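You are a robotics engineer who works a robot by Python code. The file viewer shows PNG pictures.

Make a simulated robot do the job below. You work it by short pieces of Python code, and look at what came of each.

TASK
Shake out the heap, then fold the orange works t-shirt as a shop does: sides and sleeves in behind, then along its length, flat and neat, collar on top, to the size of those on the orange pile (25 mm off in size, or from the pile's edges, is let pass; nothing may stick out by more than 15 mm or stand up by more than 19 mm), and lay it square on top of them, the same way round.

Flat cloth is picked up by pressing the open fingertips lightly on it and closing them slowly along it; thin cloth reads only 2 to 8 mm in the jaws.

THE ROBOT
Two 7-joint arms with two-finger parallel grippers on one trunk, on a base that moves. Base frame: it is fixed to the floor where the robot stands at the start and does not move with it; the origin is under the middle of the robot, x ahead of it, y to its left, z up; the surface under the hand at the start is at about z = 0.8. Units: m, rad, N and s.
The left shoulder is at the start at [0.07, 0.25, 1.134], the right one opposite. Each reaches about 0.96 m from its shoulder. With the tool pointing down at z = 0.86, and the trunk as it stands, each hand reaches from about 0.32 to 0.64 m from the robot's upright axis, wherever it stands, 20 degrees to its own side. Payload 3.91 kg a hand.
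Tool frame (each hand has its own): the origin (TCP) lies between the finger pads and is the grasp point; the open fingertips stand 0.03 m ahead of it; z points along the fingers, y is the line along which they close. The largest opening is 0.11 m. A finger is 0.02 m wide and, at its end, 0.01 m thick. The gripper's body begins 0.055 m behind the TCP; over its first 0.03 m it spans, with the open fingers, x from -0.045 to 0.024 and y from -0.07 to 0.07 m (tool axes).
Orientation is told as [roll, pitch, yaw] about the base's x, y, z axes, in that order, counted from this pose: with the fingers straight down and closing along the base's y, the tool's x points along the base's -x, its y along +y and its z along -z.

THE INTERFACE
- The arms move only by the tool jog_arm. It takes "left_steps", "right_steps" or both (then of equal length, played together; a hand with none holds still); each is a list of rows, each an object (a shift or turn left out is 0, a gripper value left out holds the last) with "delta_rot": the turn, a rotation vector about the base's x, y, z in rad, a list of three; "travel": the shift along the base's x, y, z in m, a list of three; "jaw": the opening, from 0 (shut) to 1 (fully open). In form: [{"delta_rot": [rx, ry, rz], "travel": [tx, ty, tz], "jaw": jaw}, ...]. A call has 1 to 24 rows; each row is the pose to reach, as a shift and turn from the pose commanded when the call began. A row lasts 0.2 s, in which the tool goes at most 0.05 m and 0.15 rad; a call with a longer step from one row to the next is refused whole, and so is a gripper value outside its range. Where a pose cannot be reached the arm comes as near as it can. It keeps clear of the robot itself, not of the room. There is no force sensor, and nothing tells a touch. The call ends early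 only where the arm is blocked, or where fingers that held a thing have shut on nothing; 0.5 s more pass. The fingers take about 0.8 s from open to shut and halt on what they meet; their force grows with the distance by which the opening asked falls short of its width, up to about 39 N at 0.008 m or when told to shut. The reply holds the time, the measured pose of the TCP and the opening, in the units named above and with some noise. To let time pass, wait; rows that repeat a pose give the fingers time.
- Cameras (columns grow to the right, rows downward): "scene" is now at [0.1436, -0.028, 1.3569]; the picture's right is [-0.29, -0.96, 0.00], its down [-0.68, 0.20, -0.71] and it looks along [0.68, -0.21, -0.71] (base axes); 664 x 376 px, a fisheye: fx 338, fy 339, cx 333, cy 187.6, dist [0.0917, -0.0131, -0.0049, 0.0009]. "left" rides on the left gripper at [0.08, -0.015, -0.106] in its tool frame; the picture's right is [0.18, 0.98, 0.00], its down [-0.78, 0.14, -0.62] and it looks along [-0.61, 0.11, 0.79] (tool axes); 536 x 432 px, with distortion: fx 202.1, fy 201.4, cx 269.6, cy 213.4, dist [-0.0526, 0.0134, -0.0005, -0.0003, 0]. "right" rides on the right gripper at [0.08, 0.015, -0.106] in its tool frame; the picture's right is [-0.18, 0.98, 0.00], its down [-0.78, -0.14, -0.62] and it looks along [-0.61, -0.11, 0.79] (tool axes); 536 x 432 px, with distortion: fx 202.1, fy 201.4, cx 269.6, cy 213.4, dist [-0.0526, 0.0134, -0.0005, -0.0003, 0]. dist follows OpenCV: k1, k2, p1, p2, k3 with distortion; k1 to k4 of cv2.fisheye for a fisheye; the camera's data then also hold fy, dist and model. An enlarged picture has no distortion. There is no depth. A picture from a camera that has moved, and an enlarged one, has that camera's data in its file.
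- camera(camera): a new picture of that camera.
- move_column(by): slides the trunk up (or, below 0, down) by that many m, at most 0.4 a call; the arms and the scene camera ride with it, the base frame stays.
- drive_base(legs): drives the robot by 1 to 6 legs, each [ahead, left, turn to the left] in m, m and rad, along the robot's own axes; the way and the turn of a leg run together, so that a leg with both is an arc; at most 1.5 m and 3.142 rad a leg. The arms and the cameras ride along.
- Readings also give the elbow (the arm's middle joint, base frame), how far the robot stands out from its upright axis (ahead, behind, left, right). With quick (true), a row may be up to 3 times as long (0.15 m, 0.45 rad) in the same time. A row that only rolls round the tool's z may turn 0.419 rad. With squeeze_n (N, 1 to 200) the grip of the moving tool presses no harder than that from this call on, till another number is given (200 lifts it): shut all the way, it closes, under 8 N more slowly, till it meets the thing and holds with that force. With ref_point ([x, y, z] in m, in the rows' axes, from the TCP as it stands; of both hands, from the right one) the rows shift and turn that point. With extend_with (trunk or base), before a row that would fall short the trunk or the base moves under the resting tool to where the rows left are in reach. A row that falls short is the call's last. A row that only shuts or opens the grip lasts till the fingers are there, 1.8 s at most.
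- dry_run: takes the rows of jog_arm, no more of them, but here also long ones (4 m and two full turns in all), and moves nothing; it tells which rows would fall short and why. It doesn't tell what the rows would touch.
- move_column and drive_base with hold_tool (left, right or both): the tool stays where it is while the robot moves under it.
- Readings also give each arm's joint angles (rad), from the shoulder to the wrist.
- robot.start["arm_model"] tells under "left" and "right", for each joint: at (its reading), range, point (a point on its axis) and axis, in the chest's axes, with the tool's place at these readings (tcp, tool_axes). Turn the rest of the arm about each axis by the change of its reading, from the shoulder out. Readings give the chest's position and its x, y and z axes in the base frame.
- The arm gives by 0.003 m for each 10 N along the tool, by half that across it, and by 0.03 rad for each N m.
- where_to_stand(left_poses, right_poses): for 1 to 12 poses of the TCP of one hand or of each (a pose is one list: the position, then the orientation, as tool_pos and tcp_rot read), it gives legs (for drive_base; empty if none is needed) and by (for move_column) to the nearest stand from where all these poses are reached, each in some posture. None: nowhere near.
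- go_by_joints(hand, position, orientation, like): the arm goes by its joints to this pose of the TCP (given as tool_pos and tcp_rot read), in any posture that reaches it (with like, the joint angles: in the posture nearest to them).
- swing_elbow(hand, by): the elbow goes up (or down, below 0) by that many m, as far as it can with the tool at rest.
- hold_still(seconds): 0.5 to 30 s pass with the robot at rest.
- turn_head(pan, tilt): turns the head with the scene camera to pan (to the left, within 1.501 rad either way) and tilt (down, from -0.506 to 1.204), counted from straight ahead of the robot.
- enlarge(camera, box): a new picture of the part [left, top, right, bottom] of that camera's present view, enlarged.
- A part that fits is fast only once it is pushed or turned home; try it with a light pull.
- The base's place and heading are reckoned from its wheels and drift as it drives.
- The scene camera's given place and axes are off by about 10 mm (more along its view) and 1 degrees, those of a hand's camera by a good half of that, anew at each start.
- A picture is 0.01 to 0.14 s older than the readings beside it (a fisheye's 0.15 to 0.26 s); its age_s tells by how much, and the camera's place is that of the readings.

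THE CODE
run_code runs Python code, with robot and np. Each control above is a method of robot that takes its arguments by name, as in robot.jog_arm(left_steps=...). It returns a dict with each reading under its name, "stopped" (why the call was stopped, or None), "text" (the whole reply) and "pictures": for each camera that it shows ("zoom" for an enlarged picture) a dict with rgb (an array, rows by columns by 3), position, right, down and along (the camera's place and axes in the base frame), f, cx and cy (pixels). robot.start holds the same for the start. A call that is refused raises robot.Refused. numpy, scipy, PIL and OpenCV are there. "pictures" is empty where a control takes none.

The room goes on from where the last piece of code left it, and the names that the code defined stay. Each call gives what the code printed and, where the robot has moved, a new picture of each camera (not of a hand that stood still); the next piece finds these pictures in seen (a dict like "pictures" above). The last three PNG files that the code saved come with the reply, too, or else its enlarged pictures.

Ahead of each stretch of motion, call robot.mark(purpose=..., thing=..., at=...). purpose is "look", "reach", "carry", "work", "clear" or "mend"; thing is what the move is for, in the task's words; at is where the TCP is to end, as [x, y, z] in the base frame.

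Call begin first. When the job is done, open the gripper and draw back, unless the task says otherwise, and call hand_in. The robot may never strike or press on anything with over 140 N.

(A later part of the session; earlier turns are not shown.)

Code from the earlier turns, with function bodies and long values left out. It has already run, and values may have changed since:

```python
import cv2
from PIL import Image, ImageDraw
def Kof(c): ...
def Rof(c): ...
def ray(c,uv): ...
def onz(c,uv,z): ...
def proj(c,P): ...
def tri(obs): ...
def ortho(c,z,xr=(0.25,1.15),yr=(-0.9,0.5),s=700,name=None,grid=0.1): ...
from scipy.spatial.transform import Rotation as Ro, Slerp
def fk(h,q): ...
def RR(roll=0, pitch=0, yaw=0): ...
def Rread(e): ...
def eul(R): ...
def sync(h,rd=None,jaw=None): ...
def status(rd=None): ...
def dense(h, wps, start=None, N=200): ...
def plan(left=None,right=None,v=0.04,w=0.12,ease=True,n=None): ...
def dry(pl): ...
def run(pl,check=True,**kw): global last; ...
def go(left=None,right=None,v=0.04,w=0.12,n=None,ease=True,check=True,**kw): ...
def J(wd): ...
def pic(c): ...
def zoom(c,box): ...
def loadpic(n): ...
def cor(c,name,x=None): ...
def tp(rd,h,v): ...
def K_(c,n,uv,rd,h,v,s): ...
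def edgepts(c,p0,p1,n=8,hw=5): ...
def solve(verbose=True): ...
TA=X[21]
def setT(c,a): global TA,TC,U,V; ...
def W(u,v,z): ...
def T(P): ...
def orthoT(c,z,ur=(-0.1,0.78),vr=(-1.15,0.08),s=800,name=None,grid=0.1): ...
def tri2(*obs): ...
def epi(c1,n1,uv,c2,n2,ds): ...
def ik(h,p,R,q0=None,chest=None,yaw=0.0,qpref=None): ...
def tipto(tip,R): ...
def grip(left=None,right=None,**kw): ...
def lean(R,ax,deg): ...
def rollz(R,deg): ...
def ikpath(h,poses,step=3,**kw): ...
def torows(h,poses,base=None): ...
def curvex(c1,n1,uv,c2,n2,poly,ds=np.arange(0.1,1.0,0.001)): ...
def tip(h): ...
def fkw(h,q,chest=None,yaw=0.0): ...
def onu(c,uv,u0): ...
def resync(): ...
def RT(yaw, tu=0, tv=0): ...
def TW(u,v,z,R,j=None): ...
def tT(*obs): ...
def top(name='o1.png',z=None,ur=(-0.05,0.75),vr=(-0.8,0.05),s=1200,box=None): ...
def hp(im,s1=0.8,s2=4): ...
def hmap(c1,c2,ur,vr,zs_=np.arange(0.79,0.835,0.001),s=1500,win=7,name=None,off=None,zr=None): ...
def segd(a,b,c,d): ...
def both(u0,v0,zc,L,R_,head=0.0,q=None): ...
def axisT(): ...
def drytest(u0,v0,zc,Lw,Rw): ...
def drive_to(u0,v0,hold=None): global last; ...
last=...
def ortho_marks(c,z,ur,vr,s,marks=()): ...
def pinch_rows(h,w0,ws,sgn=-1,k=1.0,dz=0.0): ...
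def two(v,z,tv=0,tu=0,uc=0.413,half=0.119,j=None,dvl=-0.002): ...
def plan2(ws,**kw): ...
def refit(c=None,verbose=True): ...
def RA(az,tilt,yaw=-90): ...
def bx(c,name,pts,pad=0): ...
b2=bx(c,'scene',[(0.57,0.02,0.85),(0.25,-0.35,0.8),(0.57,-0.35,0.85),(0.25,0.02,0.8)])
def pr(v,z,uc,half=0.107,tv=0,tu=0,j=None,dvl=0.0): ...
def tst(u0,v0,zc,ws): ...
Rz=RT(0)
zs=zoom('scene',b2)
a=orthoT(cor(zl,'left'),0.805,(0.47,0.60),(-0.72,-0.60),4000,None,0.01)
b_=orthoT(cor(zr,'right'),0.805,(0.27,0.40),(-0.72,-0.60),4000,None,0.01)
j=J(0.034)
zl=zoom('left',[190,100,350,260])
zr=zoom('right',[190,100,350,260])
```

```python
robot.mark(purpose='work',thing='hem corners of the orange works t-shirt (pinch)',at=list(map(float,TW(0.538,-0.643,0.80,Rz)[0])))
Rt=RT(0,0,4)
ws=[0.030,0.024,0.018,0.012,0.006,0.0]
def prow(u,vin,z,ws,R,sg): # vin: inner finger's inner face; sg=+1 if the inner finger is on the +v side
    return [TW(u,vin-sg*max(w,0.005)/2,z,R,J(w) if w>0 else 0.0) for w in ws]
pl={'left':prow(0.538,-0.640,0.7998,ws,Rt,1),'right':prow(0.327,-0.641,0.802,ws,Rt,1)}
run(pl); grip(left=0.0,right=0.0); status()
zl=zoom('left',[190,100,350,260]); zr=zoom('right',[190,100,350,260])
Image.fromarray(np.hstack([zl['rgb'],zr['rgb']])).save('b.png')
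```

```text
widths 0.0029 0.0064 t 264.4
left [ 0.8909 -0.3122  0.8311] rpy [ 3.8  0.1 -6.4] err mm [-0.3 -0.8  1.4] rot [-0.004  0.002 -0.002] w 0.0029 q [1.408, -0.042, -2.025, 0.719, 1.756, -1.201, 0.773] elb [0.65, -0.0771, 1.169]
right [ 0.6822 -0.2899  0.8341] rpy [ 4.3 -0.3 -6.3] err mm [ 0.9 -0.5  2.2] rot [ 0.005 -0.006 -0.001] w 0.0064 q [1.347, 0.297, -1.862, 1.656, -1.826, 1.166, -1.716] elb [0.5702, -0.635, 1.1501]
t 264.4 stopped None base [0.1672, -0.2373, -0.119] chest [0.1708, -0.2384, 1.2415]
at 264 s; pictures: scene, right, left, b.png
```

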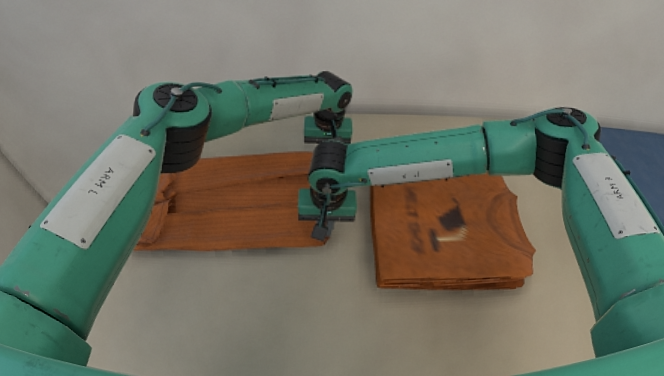

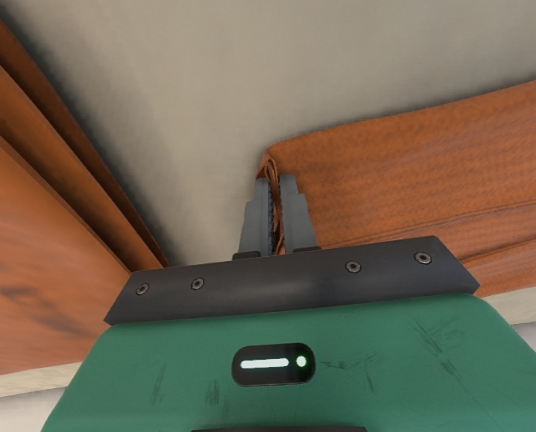

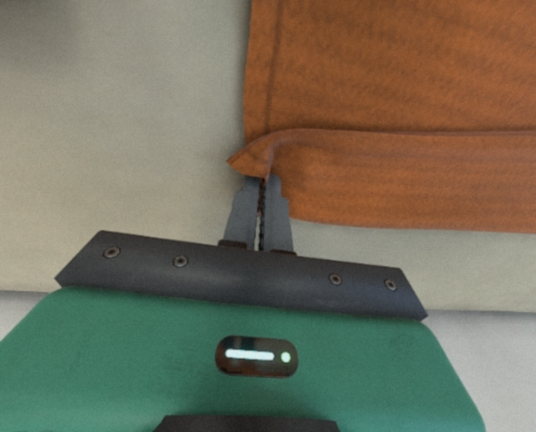

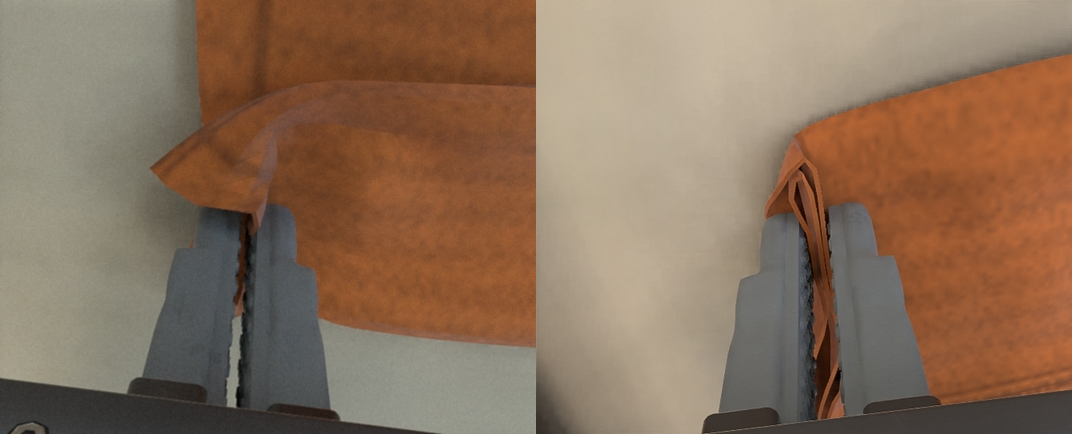

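```python
robot.mark(purpose='work',thing='hem of the orange works t-shirt (lift for the length fold)',at=list(map(float,TW(0.538,-0.643,0.822,Rz)[0])))
go(left=[TW(0.538,-0.643,0.822,Rt,0.0)],right=[TW(0.327,-0.644,0.822,Rt,0.0)],v=0.012); status()
zl=zoom('left',[170,70,370,270]); zr=zoom('right',[170,70,370,270])
Image.fromarray(np.hstack([zl['rgb'],zr['rgb']])).save('b.png')
```

```text
left [ 0.8905 -0.312   0.8516] rpy [ 3.8  0.2 -6.4] err mm [-0.6 -0.1 -0.3] rot [-0.003  0.004 -0.002] w 0.0029 q [1.445, -0.017, -2.011, 0.777, 1.751, -1.222, 0.801] elb [0.655, -0.068, 1.183]
right [ 0.6815 -0.2901  0.852 ] rpy [ 4.4 -0.2 -6.3] err mm [ 0.2 -0.2  0.1] rot [ 0.007 -0.005 -0.001] w 0.0032 q [1.372, 0.307, -1.848, 1.688, -1.806, 1.189, -1.707] elb [0.5697, -0.6397, 1.1601]
t 265.4 stopped None base [0.1672, -0.2373, -0.119] chest [0.1718, -0.2382, 1.2415]
at 265 s; pictures: scene, right, left, b.png
```

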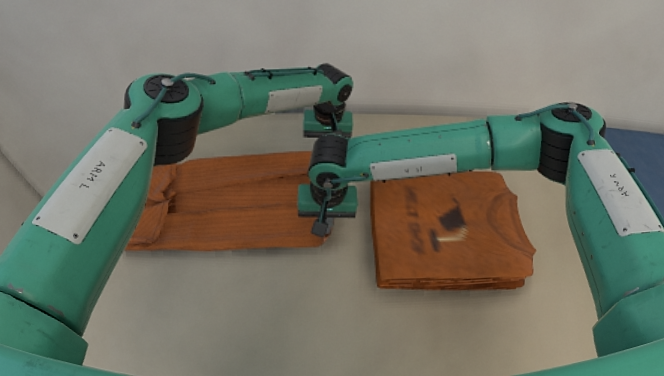

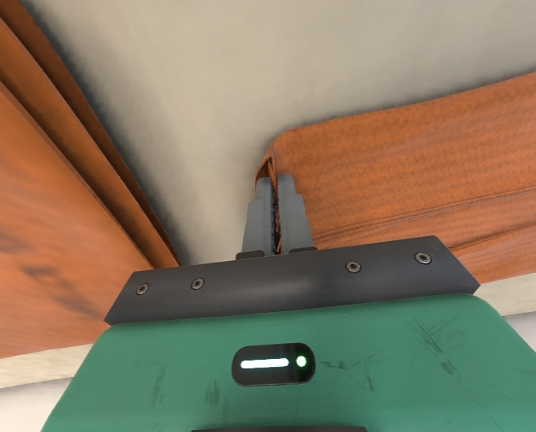

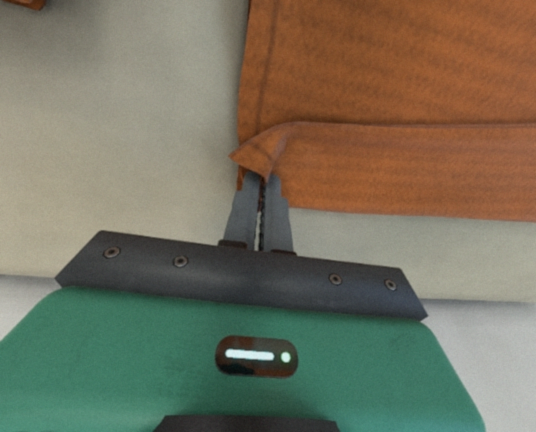

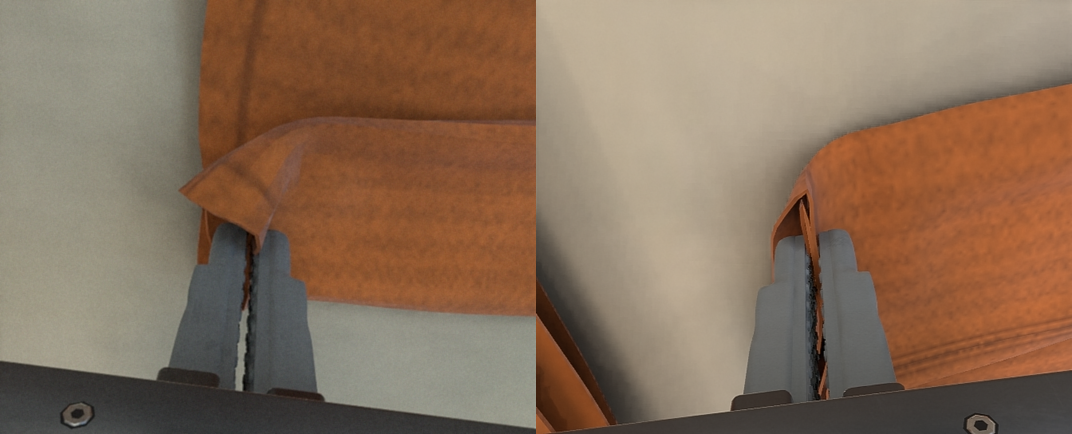

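```python
robot.mark(purpose='mend',thing='far hem corner of the orange works t-shirt',at=list(map(float,TW(0.552,-0.655,0.80,Rz)[0])))
go(left=[TW(0.538,-0.643,0.810,Rt,0.0)],v=0.012)
run({'left':prow(0.538,-0.640,0.811,[0.014,0.026,0.036],Rt,1)})
go(left=[TW(0.539,-0.658,0.826,Rt,J(0.036)),TW(0.550,-0.657,0.832,RT(0,0,6),J(0.038))],v=0.015); status()
zl=zoom('left',[170,70,370,270])
a=orthoT(cor(zl,'left'),0.808,(0.47,0.60),(-0.72,-0.60),4000,None,0.01)
Image.fromarray(np.hstack([a,cv2.resize(zl['rgb'],(int(520*zl['rgb'].shape[1]/zl['rgb'].shape[0]),520))[:a.shape[0]]])).save('b.png')
```

```text
left [ 0.9006 -0.328   0.8625] rpy [ 6.   0.  -6.3] err mm [-0.8  0.2  0.7] rot [ 0.    -0.    -0.001] w 0.0387 q [1.442, -0.101, -2.028, 0.644, 1.773, -1.271, 0.757] elb [0.6469, -0.1009, 1.1819]
right [ 0.6816 -0.2896  0.8516] rpy [ 4.3 -0.2 -6.3] err mm [ 0.3  0.3 -0.3] rot [ 0.005 -0.004 -0.001] w 0.0032 q [1.372, 0.305, -1.848, 1.684, -1.806, 1.189, -1.707] elb [0.5709, -0.6388, 1.1599]
t 269.2 stopped None base [0.1672, -0.2373, -0.119] chest [0.1719, -0.2382, 1.2417]
at 269 s; pictures: scene, left, b.png
```

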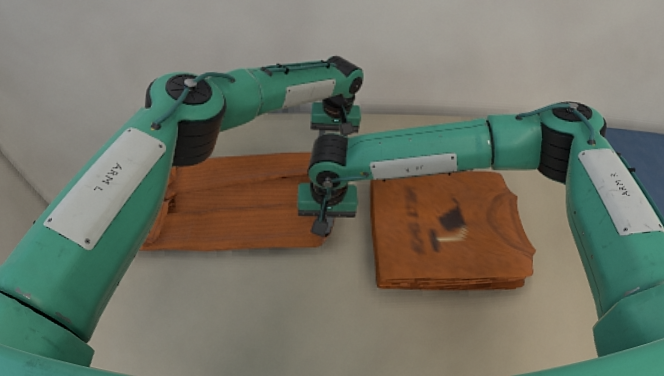

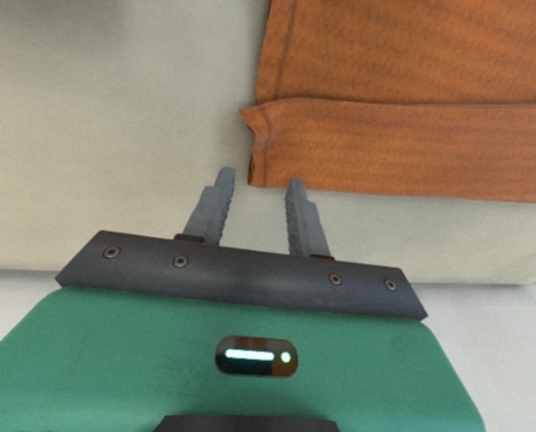

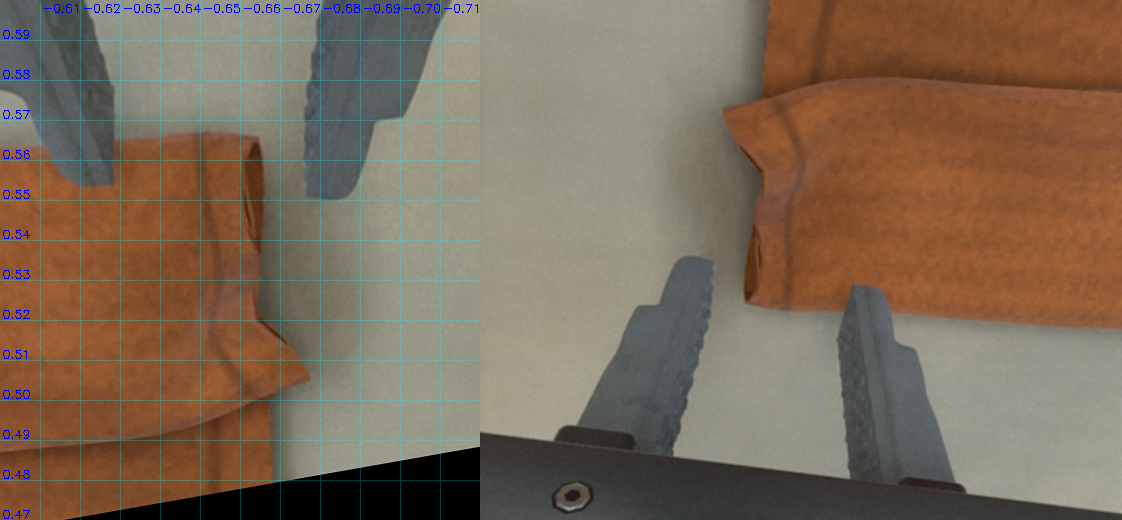

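```python
def erow(u,vin,ztab,w,sg,g=0.0055,tmax=18,tu=0):
    ww=max(w,0.005); th=min(np.degrees(np.arcsin(min(1,g/(ww+0.005)))),tmax); s,c_=np.sin(np.radians(th)),np.cos(np.radians(th))
    return TW(u,vin-sg*ww/2*c_,ztab+(ww/2+0.004)*s,RT(0,tu,sg*th),J(w) if w>0 else 0.0)
go(left=[erow(0.553,-0.638,0.7985,0.038,1)],v=0.012); status()
z1=zoom('left',[190,100,350,260])
run({'left':[erow(0.553,-0.638,0.7985,w,1) for w in (0.032,0.027,0.022,0.017)]}); status()
z2=zoom('left',[190,100,350,260])
Image.fromarray(np.hstack([z1['rgb'],z2['rgb']])).save('b.png')
```

```text
left [ 0.904  -0.3295  0.8312] rpy [ 7.1  0.2 -6.3] err mm [-0.4 -0.5  0. ] rot [-0.004  0.003 -0.001] w 0.039 q [1.365, -0.171, -2.026, 0.482, 1.751, -1.272, 0.686] elb [0.6331, -0.1262, 1.1529]
right [ 0.6817 -0.2897  0.8515] rpy [ 4.4 -0.2 -6.3] err mm [ 0.4  0.2 -0.4] rot [ 0.007 -0.004 -0.001] w 0.0032 q [1.372, 0.305, -1.848, 1.684, -1.806, 1.189, -1.707] elb [0.5709, -0.6388, 1.1599]
t 270.6 stopped None base [0.1672, -0.2373, -0.119] chest [0.1719, -0.2384, 1.2417]
left [ 0.9056 -0.3232  0.8306] rpy [14.2  0.2 -6.3] err mm [ 0.5 -1.1 -0.1] rot [-0.004  0.004 -0.001] w 0.0163 q [1.332, -0.257, -2.068, 0.333, 1.703, -1.354, 0.651] elb [0.6181, -0.157, 1.142]
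right [ 0.6817 -0.2901  0.8516] rpy [ 4.4 -0.2 -6.3] err mm [ 0.4 -0.2 -0.3] rot [ 0.007 -0.004 -0.001] w 0.0032 q [1.372, 0.305, -1.848, 1.684, -1.806, 1.187, -1.709] elb [0.5709, -0.6388, 1.1599]
t 271.9 stopped None base [0.1672, -0.2374, -0.119] chest [0.172, -0.2387, 1.2416]
at 272 s; pictures: scene, left, b.png
```

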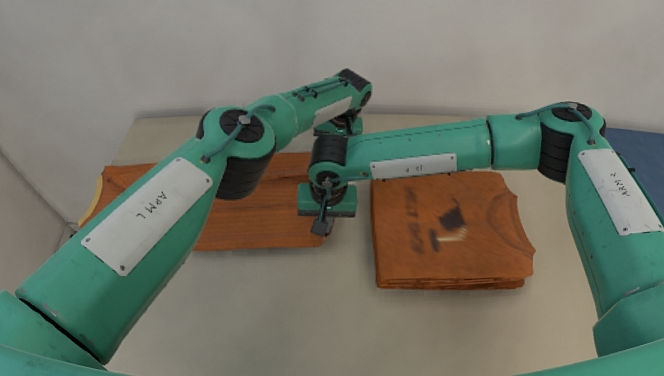

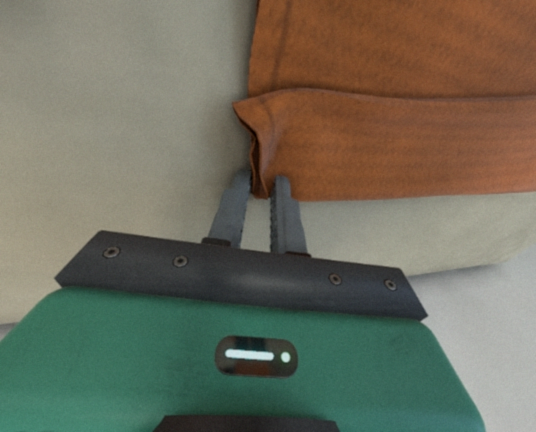

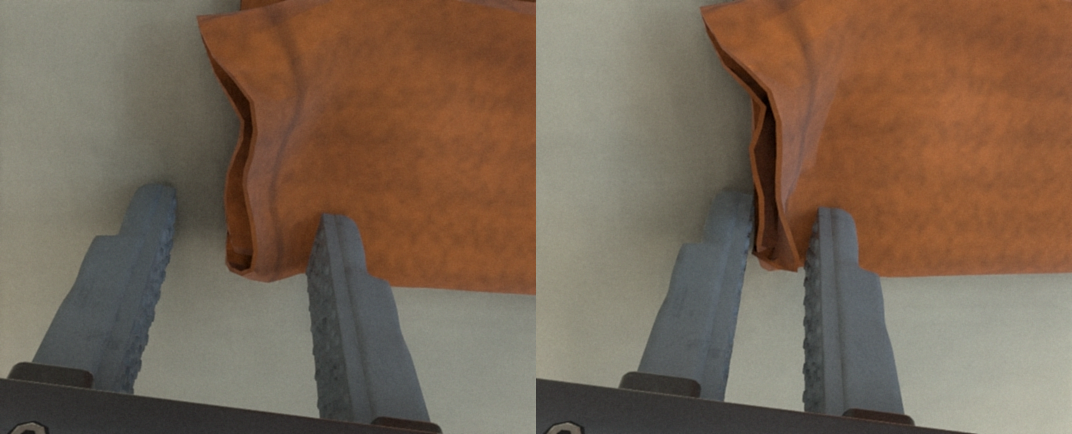

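```python
run({'left':[erow(0.553,-0.638,0.796,w,1,tmax=14) for w in (0.017,0.012,0.007,0.0)]}); grip(left=0.0); status()
z1=zoom('left',[190,100,350,260])
go(left=[TW(0.553,-0.642,0.822,RT(0,0,6),0.0)],v=0.012); status()
z2=zoom('left',[190,100,350,260])
Image.fromarray(np.hstack([z1['rgb'],z2['rgb']])).save('b.png')
```

```text
widths 0.008 0.0032 t 273.3
left [ 0.9072 -0.318   0.8297] rpy [14.3  0.1 -6.3] err mm [ 1.4 -1.9  3. ] rot [ 0.006  0.001 -0.001] w 0.008 q [1.33, -0.248, -2.065, 0.335, 1.696, -1.353, 0.648] elb [0.6191, -0.1541, 1.141]
right [ 0.6813 -0.29    0.8516] rpy [ 4.4 -0.2 -6.3] err mm [ 0.  -0.1 -0.3] rot [ 0.007 -0.004 -0.001] w 0.0032 q [1.372, 0.305, -1.848, 1.682, -1.805, 1.187, -1.709] elb [0.5709, -0.6388, 1.1599]
t 273.3 stopped None base [0.1672, -0.2373, -0.119] chest [0.171, -0.2387, 1.2419]
left [ 0.9056 -0.3136  0.852 ] rpy [ 5.9  0.3 -6.2] err mm [-0.5 -0.   0.2] rot [-0.001  0.005  0.001] w 0.0029 q [1.426, -0.086, -2.03, 0.632, 1.772, -1.26, 0.733] elb [0.6479, -0.094, 1.176]
right [ 0.6817 -0.2893  0.8515] rpy [ 4.  -0.1 -6.2] err mm [ 0.4  0.6 -0.4] rot [-0.    -0.002  0.001] w 0.0032 q [1.374, 0.302, -1.85, 1.681, -1.805, 1.194, -1.707] elb [0.5711, -0.637, 1.161]
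t 274.5 stopped None base [0.1672, -0.2373, -0.119] chest [0.1722, -0.2381, 1.2418]
at 275 s; pictures: scene, left, b.png
```

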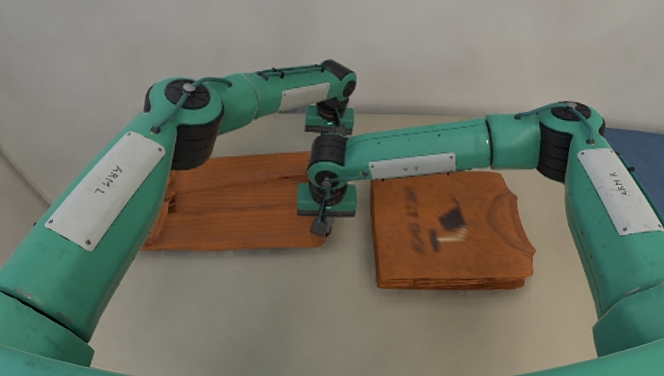

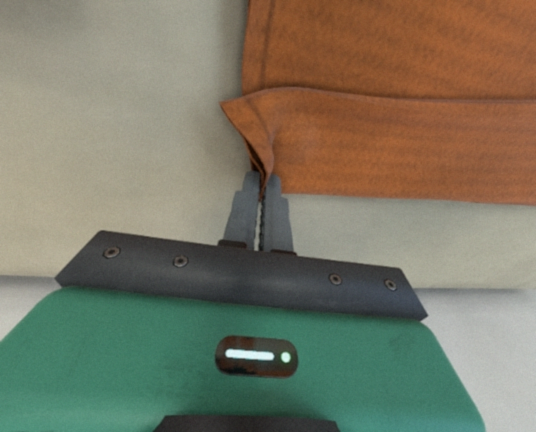

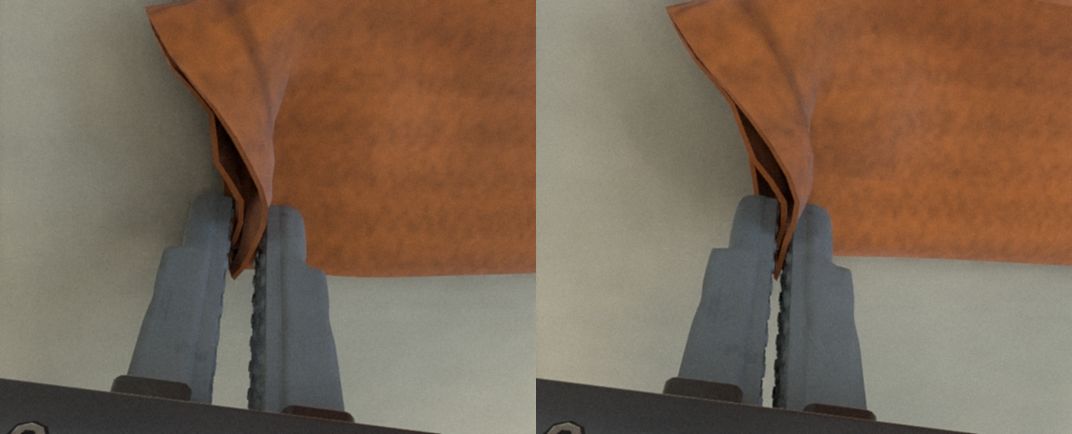

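```python
robot.mark(purpose='work',thing='orange works t-shirt (draw straight by the hem)',at=list(map(float,TW(0.55,-0.674,0.824,Rz)[0])))
go(left=[TW(0.550,-0.674,0.824,Rz,0.0)],right=[TW(0.324,-0.675,0.824,Rz,0.0)],v=0.012); status()
z1=zoom('left',[170,70,370,270]); z2=zoom('right',[170,70,370,270])
Image.fromarray(np.hstack([z1['rgb'],z2['rgb']])).save('b.png')
top()
```

```text
left [ 0.8998 -0.3417  0.8541] rpy [-0.2  0.1 -6.1] err mm [-0.1  0.3  0.1] rot [-0.003  0.002  0.003] w 0.0029 q [1.412, -0.086, -1.965, 0.641, 1.787, -1.213, 0.728] elb [0.647, -0.0941, 1.172]
right [ 0.6761 -0.3184  0.8534] rpy [ 0.2  0.  -6.2] err mm [ 0.9 -0.1 -0.6] rot [ 0.003 -0.     0.001] w 0.0032 q [1.395, 0.339, -1.874, 1.717, -1.803, 1.239, -1.707] elb [0.5671, -0.652, 1.169]
t 275.7 stopped None base [0.1672, -0.2373, -0.119] chest [0.1722, -0.2385, 1.2418]
at 276 s; pictures: scene, right, left, b.png, o1.png
```

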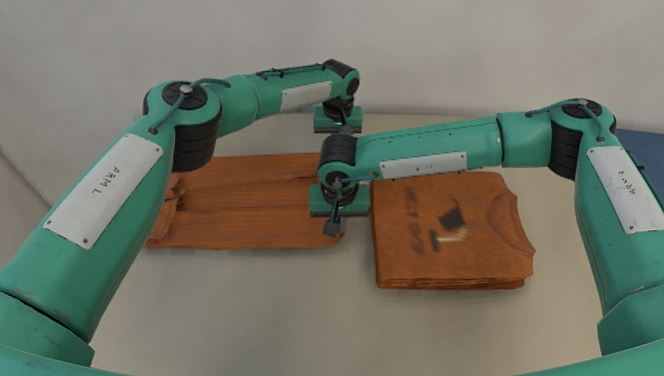

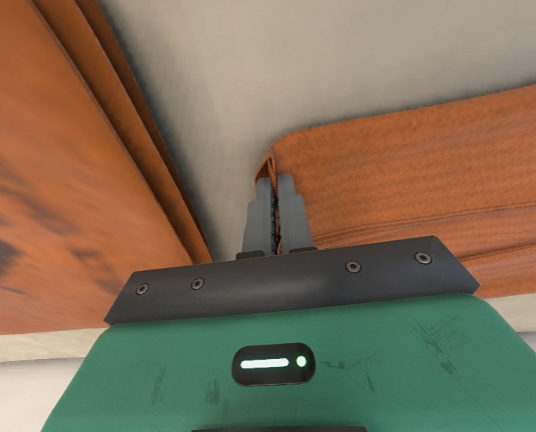

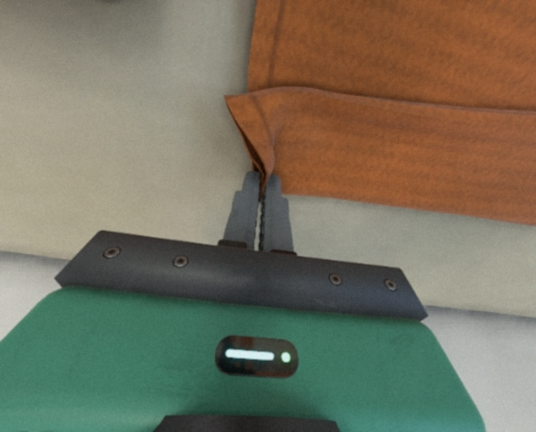

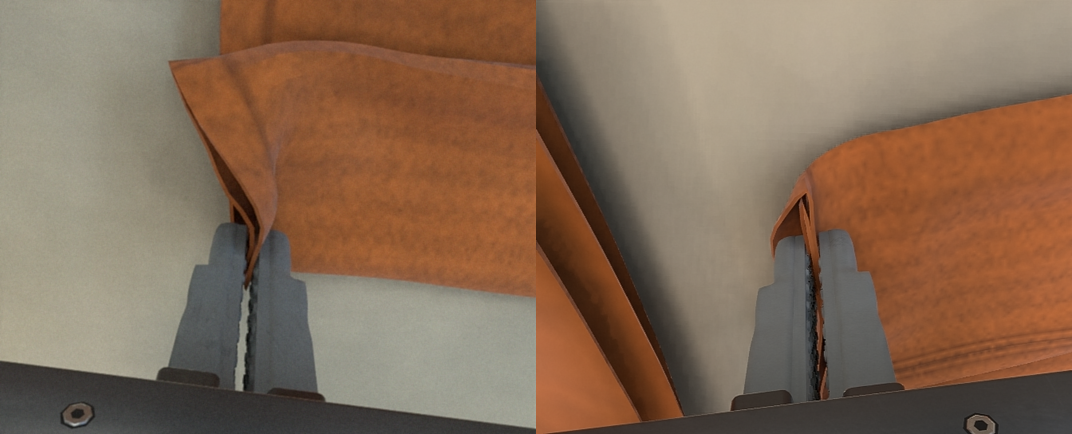

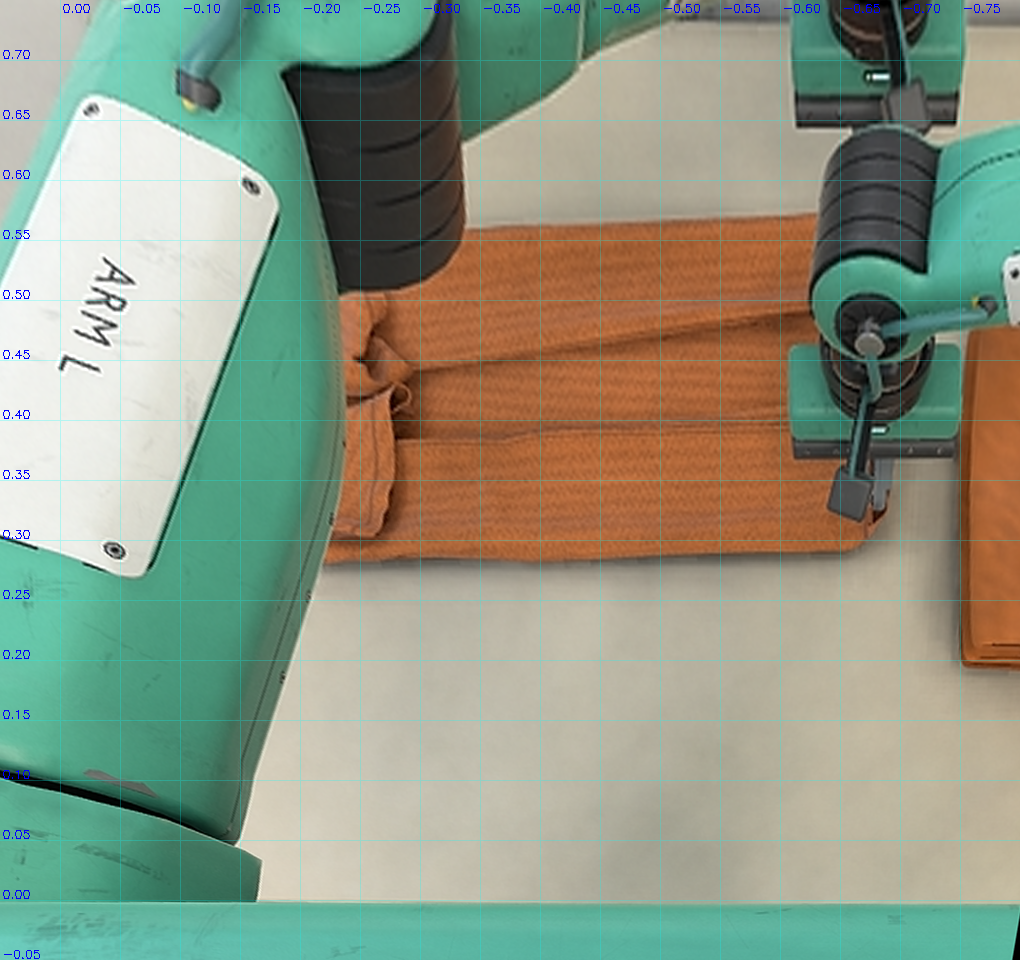

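```python
robot.mark(purpose='work',thing='orange works t-shirt (fold along its length)',at=list(map(float,TW(0.535,-0.39,1.083,Rz)[0])))
Lw=[TW(0.549,-0.645,0.845,Rz,0.0),TW(0.543,-0.525,0.952,Rz,0.0),TW(0.538,-0.392,1.080,Rz,0.0)]
Rw=[TW(0.323,-0.646,0.845,Rz,0.0),TW(0.317,-0.526,0.952,Rz,0.0),TW(0.312,-0.393,1.080,Rz,0.0)]
go(left=Lw,right=Rw,v=0.025); status()
top()
```

```text
left [ 0.9187 -0.0605  1.1105] rpy [ 0.1  0.2 -6.1] err mm [-0.  -0.2  0.5] rot [0.002 0.003 0.002] w 0.0029 q [1.866, 0.567, -1.939, 1.22, 1.873, -1.47, 0.6] elb [0.62, 0.162, 1.336]
right [ 0.6945 -0.0361  1.1096] rpy [ 0.2  0.1 -6.3] err mm [ 0.5  0.6 -0.4] rot [ 0.003  0.002 -0.001] w 0.0032 q [1.691, -0.312, -1.546, 1.164, -1.463, 1.599, -1.67] elb [0.5921, -0.3961, 1.2879]
t 280.5 stopped None base [0.1672, -0.2373, -0.119] chest [0.1723, -0.2356, 1.2419]
at 280 s; pictures: scene, right, left, o1.png
```

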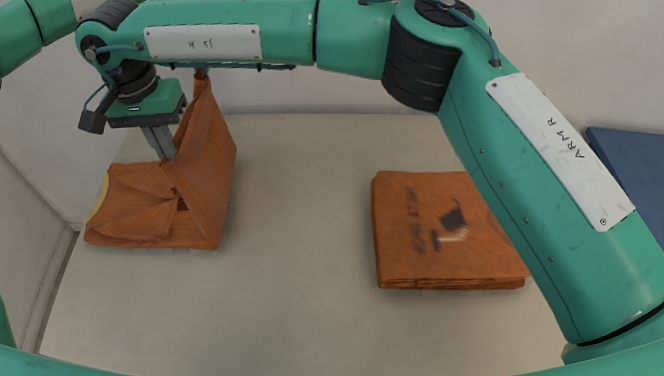

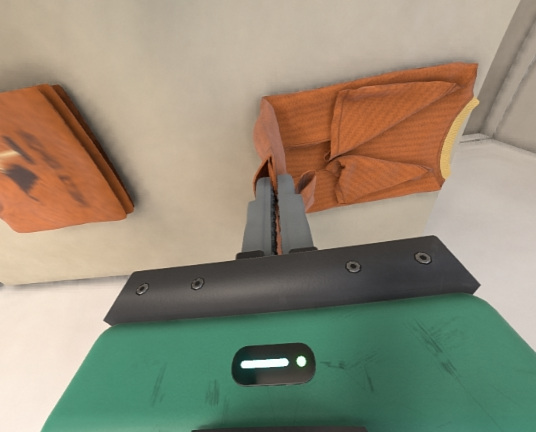

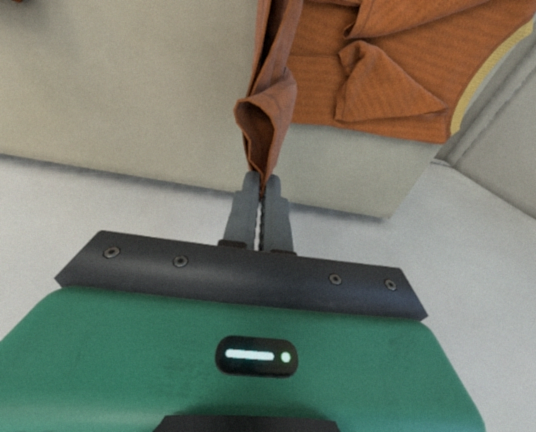

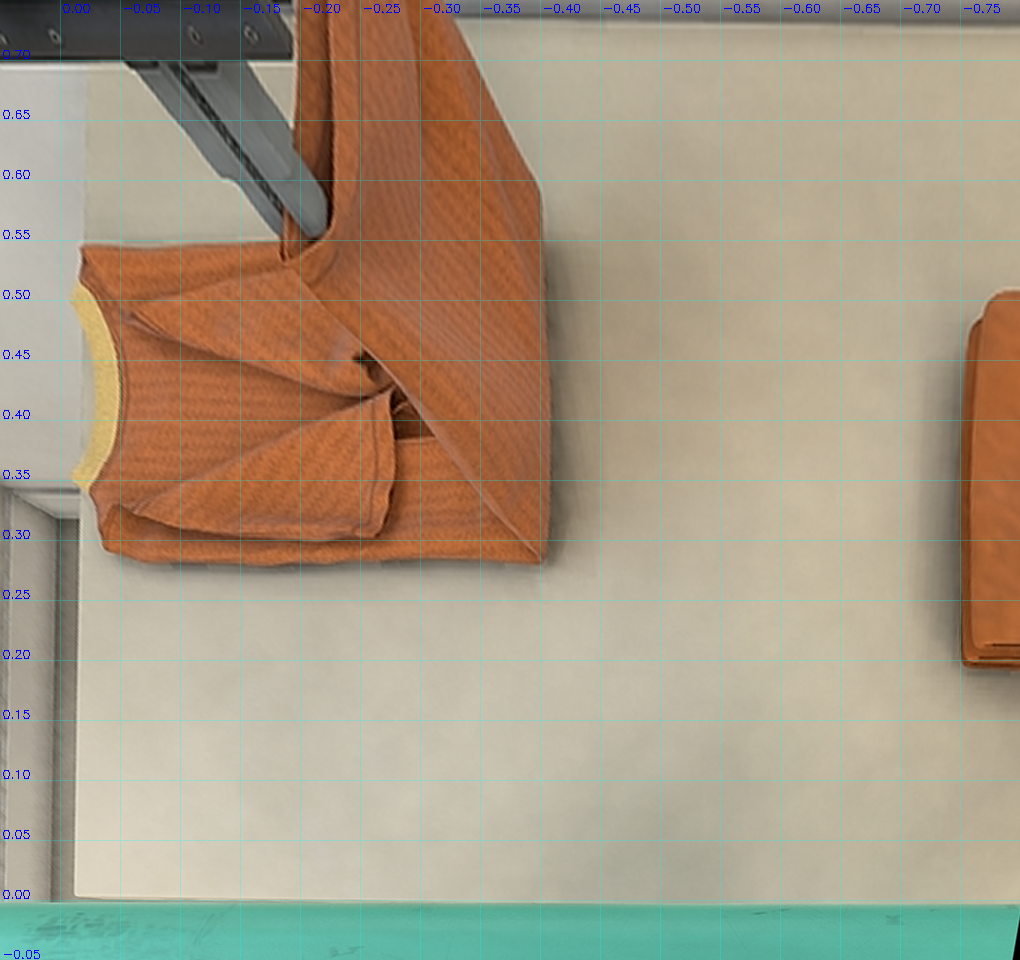

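```python
def pr2(v,z,un,half=0.113,tv=0,tu=0,j=0.0): return two(v,z,tv,tu,un+half,half,j,0.001)
print(dry(plan2([pr2(-0.335,1.082,0.308)])))
for v in (-0.393,-0.36):
  print(v,tst(-0.205,-0.285,1.241,[pr2(-0.3,1.0,0.31),pr2(v,1.08,0.312),pr2(-0.315,1.078,0.308),pr2(-0.06,0.825,0.30)]))
for tv in (-15,-25,-35):
  print(tv,tst(-0.205,-0.285,1.241,[pr2(-0.3,1.0,0.31),pr2(-0.2,0.95,0.305,tv=tv/2),pr2(-0.06,0.825,0.30,tv=tv)]))
```

```text
right hand would fall short: row 2, 3 (row 2: joint 2 at its end (1 is at the shoulder); short by 0.013 m and 0.0 rad; no clear posture reaches the last pose from here; it does with the base 0.071 m ahead and 0.071 to the left; it does with the tool turned by [0.209, 0.157, 0.0] rad about the base axes; with extend_with the robot looks for a place from which the rows are in reach)
-0.393 every row is in reach
-0.36 every row is in reach
-15 right hand would fall short: row 16 (row 16: the arm would meet the robot's body; short by 0.012 m and 0.0 rad; the last pose is in reach with the trunk moved by -0.1 m; with extend_with the robot looks for a place from which the rows are in reach)
-25 right hand would fall short: row 16, 17 (row 16: the arm would meet the robot's body; short by 0.031 m and 0.035 rad; no clear posture reaches the last pose from here; it does with the base 0.071 m ahead and 0.071 to the left; it does with the tool turned by [0.262, -0.035, 0.0] rad about the base axes; with extend_with the robo
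-35 right hand would fall short: row 15, 16, 17 (row 15: joint 2 at its end (1 is at the shoulder); short by 0.023 m and 0.035 rad; no clear posture reaches the last pose from here; it does with the base 0.0 m ahead and 0.1 to the left; it does with the tool turned by [0.524, -0.052, 0.0] rad about the base axes; with extend_with th
at 281 s; pictures: scene
```

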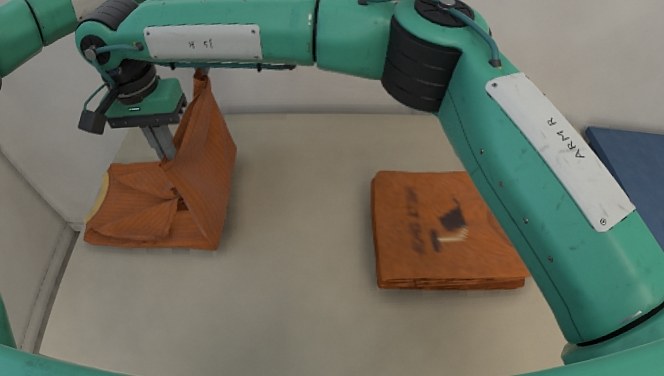

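```python
def tst2(u0,v0,hd,zc,ws):
    # test waypoints as seen from a stand (u0,v0,heading hd deg in table axes)
    b=last['robot x, y, heading']; Rn=Ro.from_euler('z',b[2]-(TA+np.radians(hd))).as_matrix()
    o=W(u0,v0,zc); o2=np.array([b[0],b[1],last['chest position'][2]])
    sh=lambda w:(Rn@(w[0]-o)+o2,Rn@w[1],w[2])
    return dry(plan(left=[sh(w[0]) for w in ws],right=[sh(w[1]) for w in ws]))[:150]
for (u0,v0,hd,zc) in [(-0.225,-0.255,0,1.241),(-0.225,-0.255,0,1.15),(-0.205,-0.285,8,1.241),(-0.225,-0.255,8,1.2),(-0.215,-0.268,5,1.2),(-0.215,-0.268,10,1.15)]:
    print((u0,v0,hd,zc))
    print('  apex',tst2(u0,v0,hd,zc,[pr2(-0.3,1.05,0.31),pr2(-0.393,1.08,0.312)]))
    for tv in (-12,-20):
        print('  ',tv,tst2(u0,v0,hd,zc,[pr2(-0.3,1.05,0.31),pr2(-0.2,0.95,0.305,tv=tv/2),pr2(-0.045,0.803,0.298,half=0.117,tv=tv)]))
```

```text
(-0.225, -0.255, 0, 1.241)
  apex left hand would fall short: row 10, 11, 12 (row 10: joint 2 at its end (1 is at the shoulder); short by 0.008 m and 0.0 rad; no clear posture reaches 
   -12 every row is in reach
   -20 right hand would fall short: row 18, 19 (row 18: the arm would meet the robot's body; short by 0.006 m and 0.0 rad; the last pose is in reach with the
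(-0.225, -0.255, 0, 1.15)
  apex left hand would fall short: row 10, 11, 12 (row 10: joint 2 at its end (1 is at the shoulder); short by 0.02 m and 0.0 rad; no clear posture reaches t
   -12 every row is in reach
   -20 right hand would fall short: row 19 (row 19: joint 2 at its end (1 is at the shoulder); short by 0.003 m and 0.0 rad; the last pose is in reach with t
(-0.205, -0.285, 8, 1.241)
  apex left hand would fall short: row 12, 13, 14 (row 12: joint 2 at its end (1 is at the shoulder); short by 0.022 m and 0.0 rad; no clear posture reaches 
   -12 every row is in reach
   -20 every row is in reach
(-0.225, -0.255, 8, 1.2)
  apex left hand would fall short: row 11, 12, 13, 14 (row 11: joint 2 at its end (1 is at the shoulder); short by 0.04 m and 0.017 rad; no clear posture rea
   -12 left hand would fall short: row 11, 12 (row 11: joint 2 at its end (1 is at the shoulder); short by 0.029 m and 0.017 rad; another posture of the arm 
   -20 left hand would fall short: row 11, 12 (row 11: joint 2 at its end (1 is at the shoulder); short by 0.03 m and 0.017 rad; another posture of the arm r
(-0.215, -0.268, 5, 1.2)
  apex left hand would fall short: row 11, 12, 13 (row 11: joint 2 at its end (1 is at the shoulder); short by 0.026 m and 0.0 rad; no clear posture reaches 
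   -12 every row is in reach
   -20 every row is in reach
(-0.215, -0.268, 10, 1.15)
  apex left hand would fall short: row 11, 12, 13, 14, 15 (row 11: joint 2 at its end (1 is at the shoulder); short by 0.008 m and 0.0 rad; no clear posture 
   -12 left hand would fall short: row 11, 12 (row 11: joint 2 at its end (1 is at the shoulder); short by 0.024 m and 0.017 rad; another posture of the arm 
   -20 left hand would fall short: row 11, 12 (row 11: joint 2 at its end (1 is at the shoulder); short by 0.027 m and 0.017 rad; another posture of the arm
at 281 s; pictures: scene
```

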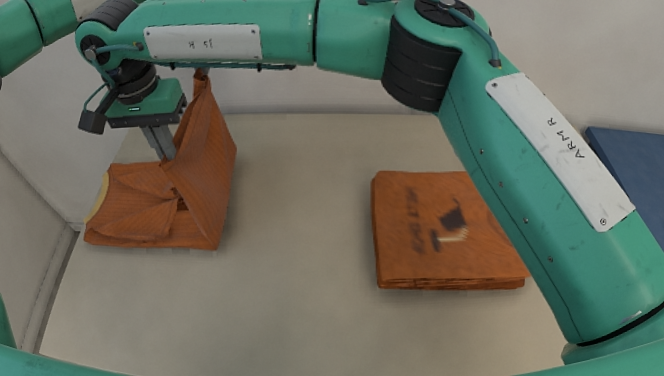

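```python
for v in (-0.365,-0.355,-0.345):
    print(v,dry(plan2([pr2(v,1.081,0.310)]))[:120]); print('   ',tst2(-0.225,-0.255,0,1.241,[pr2(-0.3,1.05,0.31),pr2(v,1.081,0.310)]))
```

```text
-0.365 every row is in reach
    left hand would fall short: row 10, 11 (row 10: joint 2 at its end (1 is at the shoulder); short by 0.017 m and 0.0 rad; no clear posture reaches the 
-0.355 right hand would fall short: row 1 (row 1: joint 2 at its end (1 is at the shoulder); short by 0.006 m and 0.0 rad; no c
    left hand would fall short: row 10, 11 (row 10: joint 2 at its end (1 is at the shoulder); short by 0.008 m and 0.0 rad; no clear posture reaches the 
-0.345 right hand would fall short: row 2, 3 (row 2: joint 2 at its end (1 is at the shoulder); short by 0.006 m and 0.0 rad; n
    every row is in reach
at 281 s; pictures: scene
```

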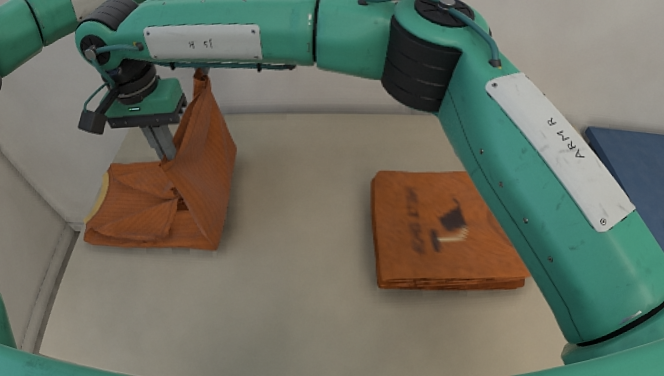

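```python
robot.mark(purpose='work',thing='orange works t-shirt (fold along its length)',at=list(map(float,TW(0.535,-0.33,1.08,Rz)[0])))
drive_to(-0.224,-0.328,hold='both'); status()
top()
```

```text
axis [-0.228 -0.328  0.   ] head -0.5 stopped None tips [[ 0.539 -0.4    1.081]] [[ 0.313 -0.398  1.079]]
left [ 0.9185 -0.068   1.1107] rpy [ 0.2  0.2 -6.3] err mm [0. 0. 0.] rot [0. 0. 0.] w 0.0029 q [1.733, -0.209, -1.864, 0.466, 1.93, -1.569, 0.661] elb [0.6351, 0.1781, 1.2981]
right [ 0.6942 -0.0417  1.1094] rpy [ 0.   0.1 -6.5] err mm [0. 0. 0.] rot [0. 0. 0.] w 0.0032 q [1.682, 0.48, -1.548, 1.826, -1.459, 1.618, -1.801] elb [0.5451, -0.381, 1.2831]
t 288.5 stopped None base [0.1645, 0.0866, -0.118] chest [0.1724, 0.0831, 1.241]
at 289 s; pictures: scene, right, left, o1.png
```

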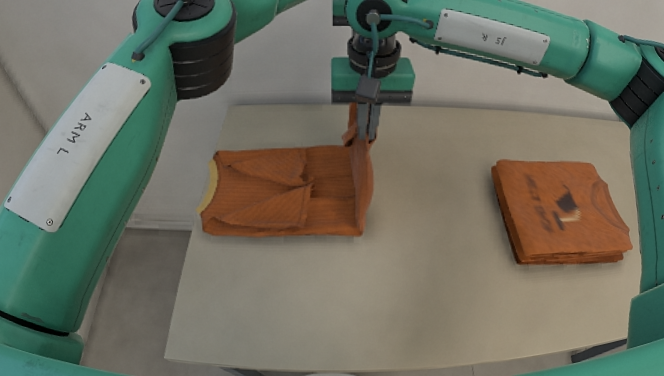

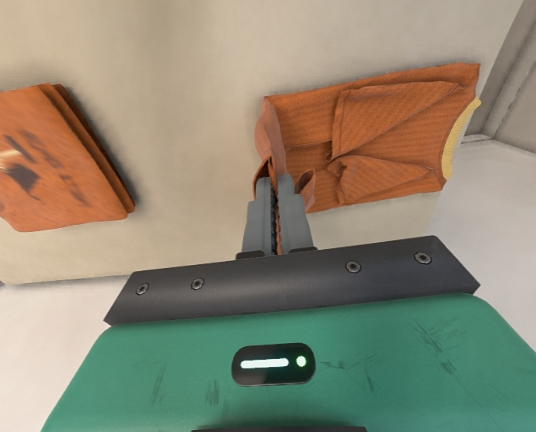

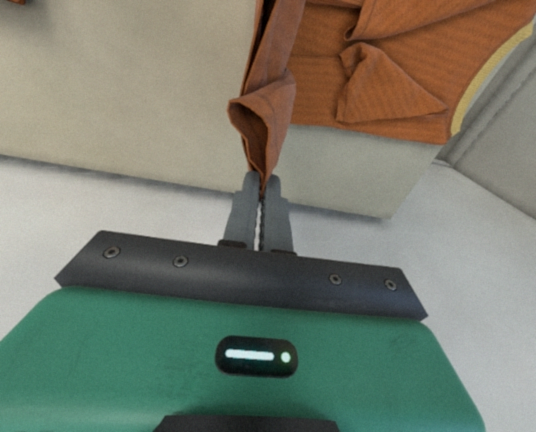

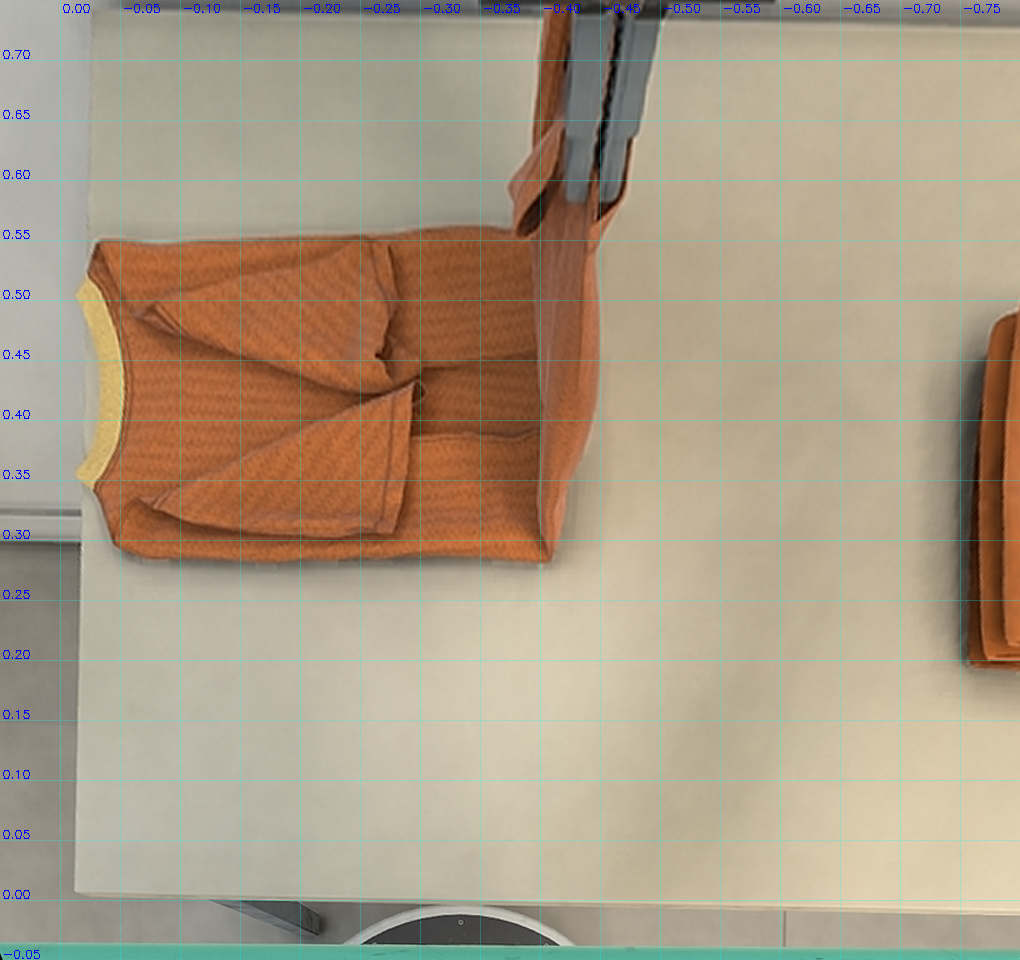

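```python
drive_to(-0.228,-0.263)
robot.mark(purpose='work',thing='orange works t-shirt (fold along its length)',at=list(map(float,TW(0.536,-0.062,0.83,Rz)[0])))
def pq(v,z,tv=0,j=0.0,un=0.310,uf=0.537,dv=0.004): return TW(uf,v+dv,z,RT(0,0,tv),j),TW(un,v,z,RT(0,0,tv),j)
run(plan2([pq(-0.305,1.068),pq(-0.215,0.978),pq(-0.14,0.905)],v=0.022)); status()
top(vr=(-0.55,0.05),ur=(0.15,0.7),s=1600)
```

```text
axis [-0.224 -0.265  0.   ] head -0.7 stopped None tips [[ 0.539 -0.337  1.081]] [[ 0.313 -0.335  1.079]]
left [0.9453 0.1974 0.9351] rpy [-0.2  0.1 -6.5] err mm [-0.3  3.1  0.1] rot [-0.004  0.002 -0.004] w 0.0029 q [1.576, 0.276, -1.946, 0.96, 1.796, -1.265, 0.658] elb [0.6719, 0.431, 1.2351]
right [0.7197 0.2173 0.9347] rpy [-0.1 -0.2 -6.1] err mm [ 0.2  2.3 -0.3] rot [-0.002 -0.003  0.003] w 0.0032 q [1.44, -0.01, -1.707, 1.431, -1.691, 1.421, -1.698] elb [0.609, -0.133, 1.1859]
t 294.4 stopped None base [0.1752, 0.1491, -0.121] chest [0.1801, 0.1491, 1.2403]
at 294 s; pictures: scene, right, left, o1.png
```

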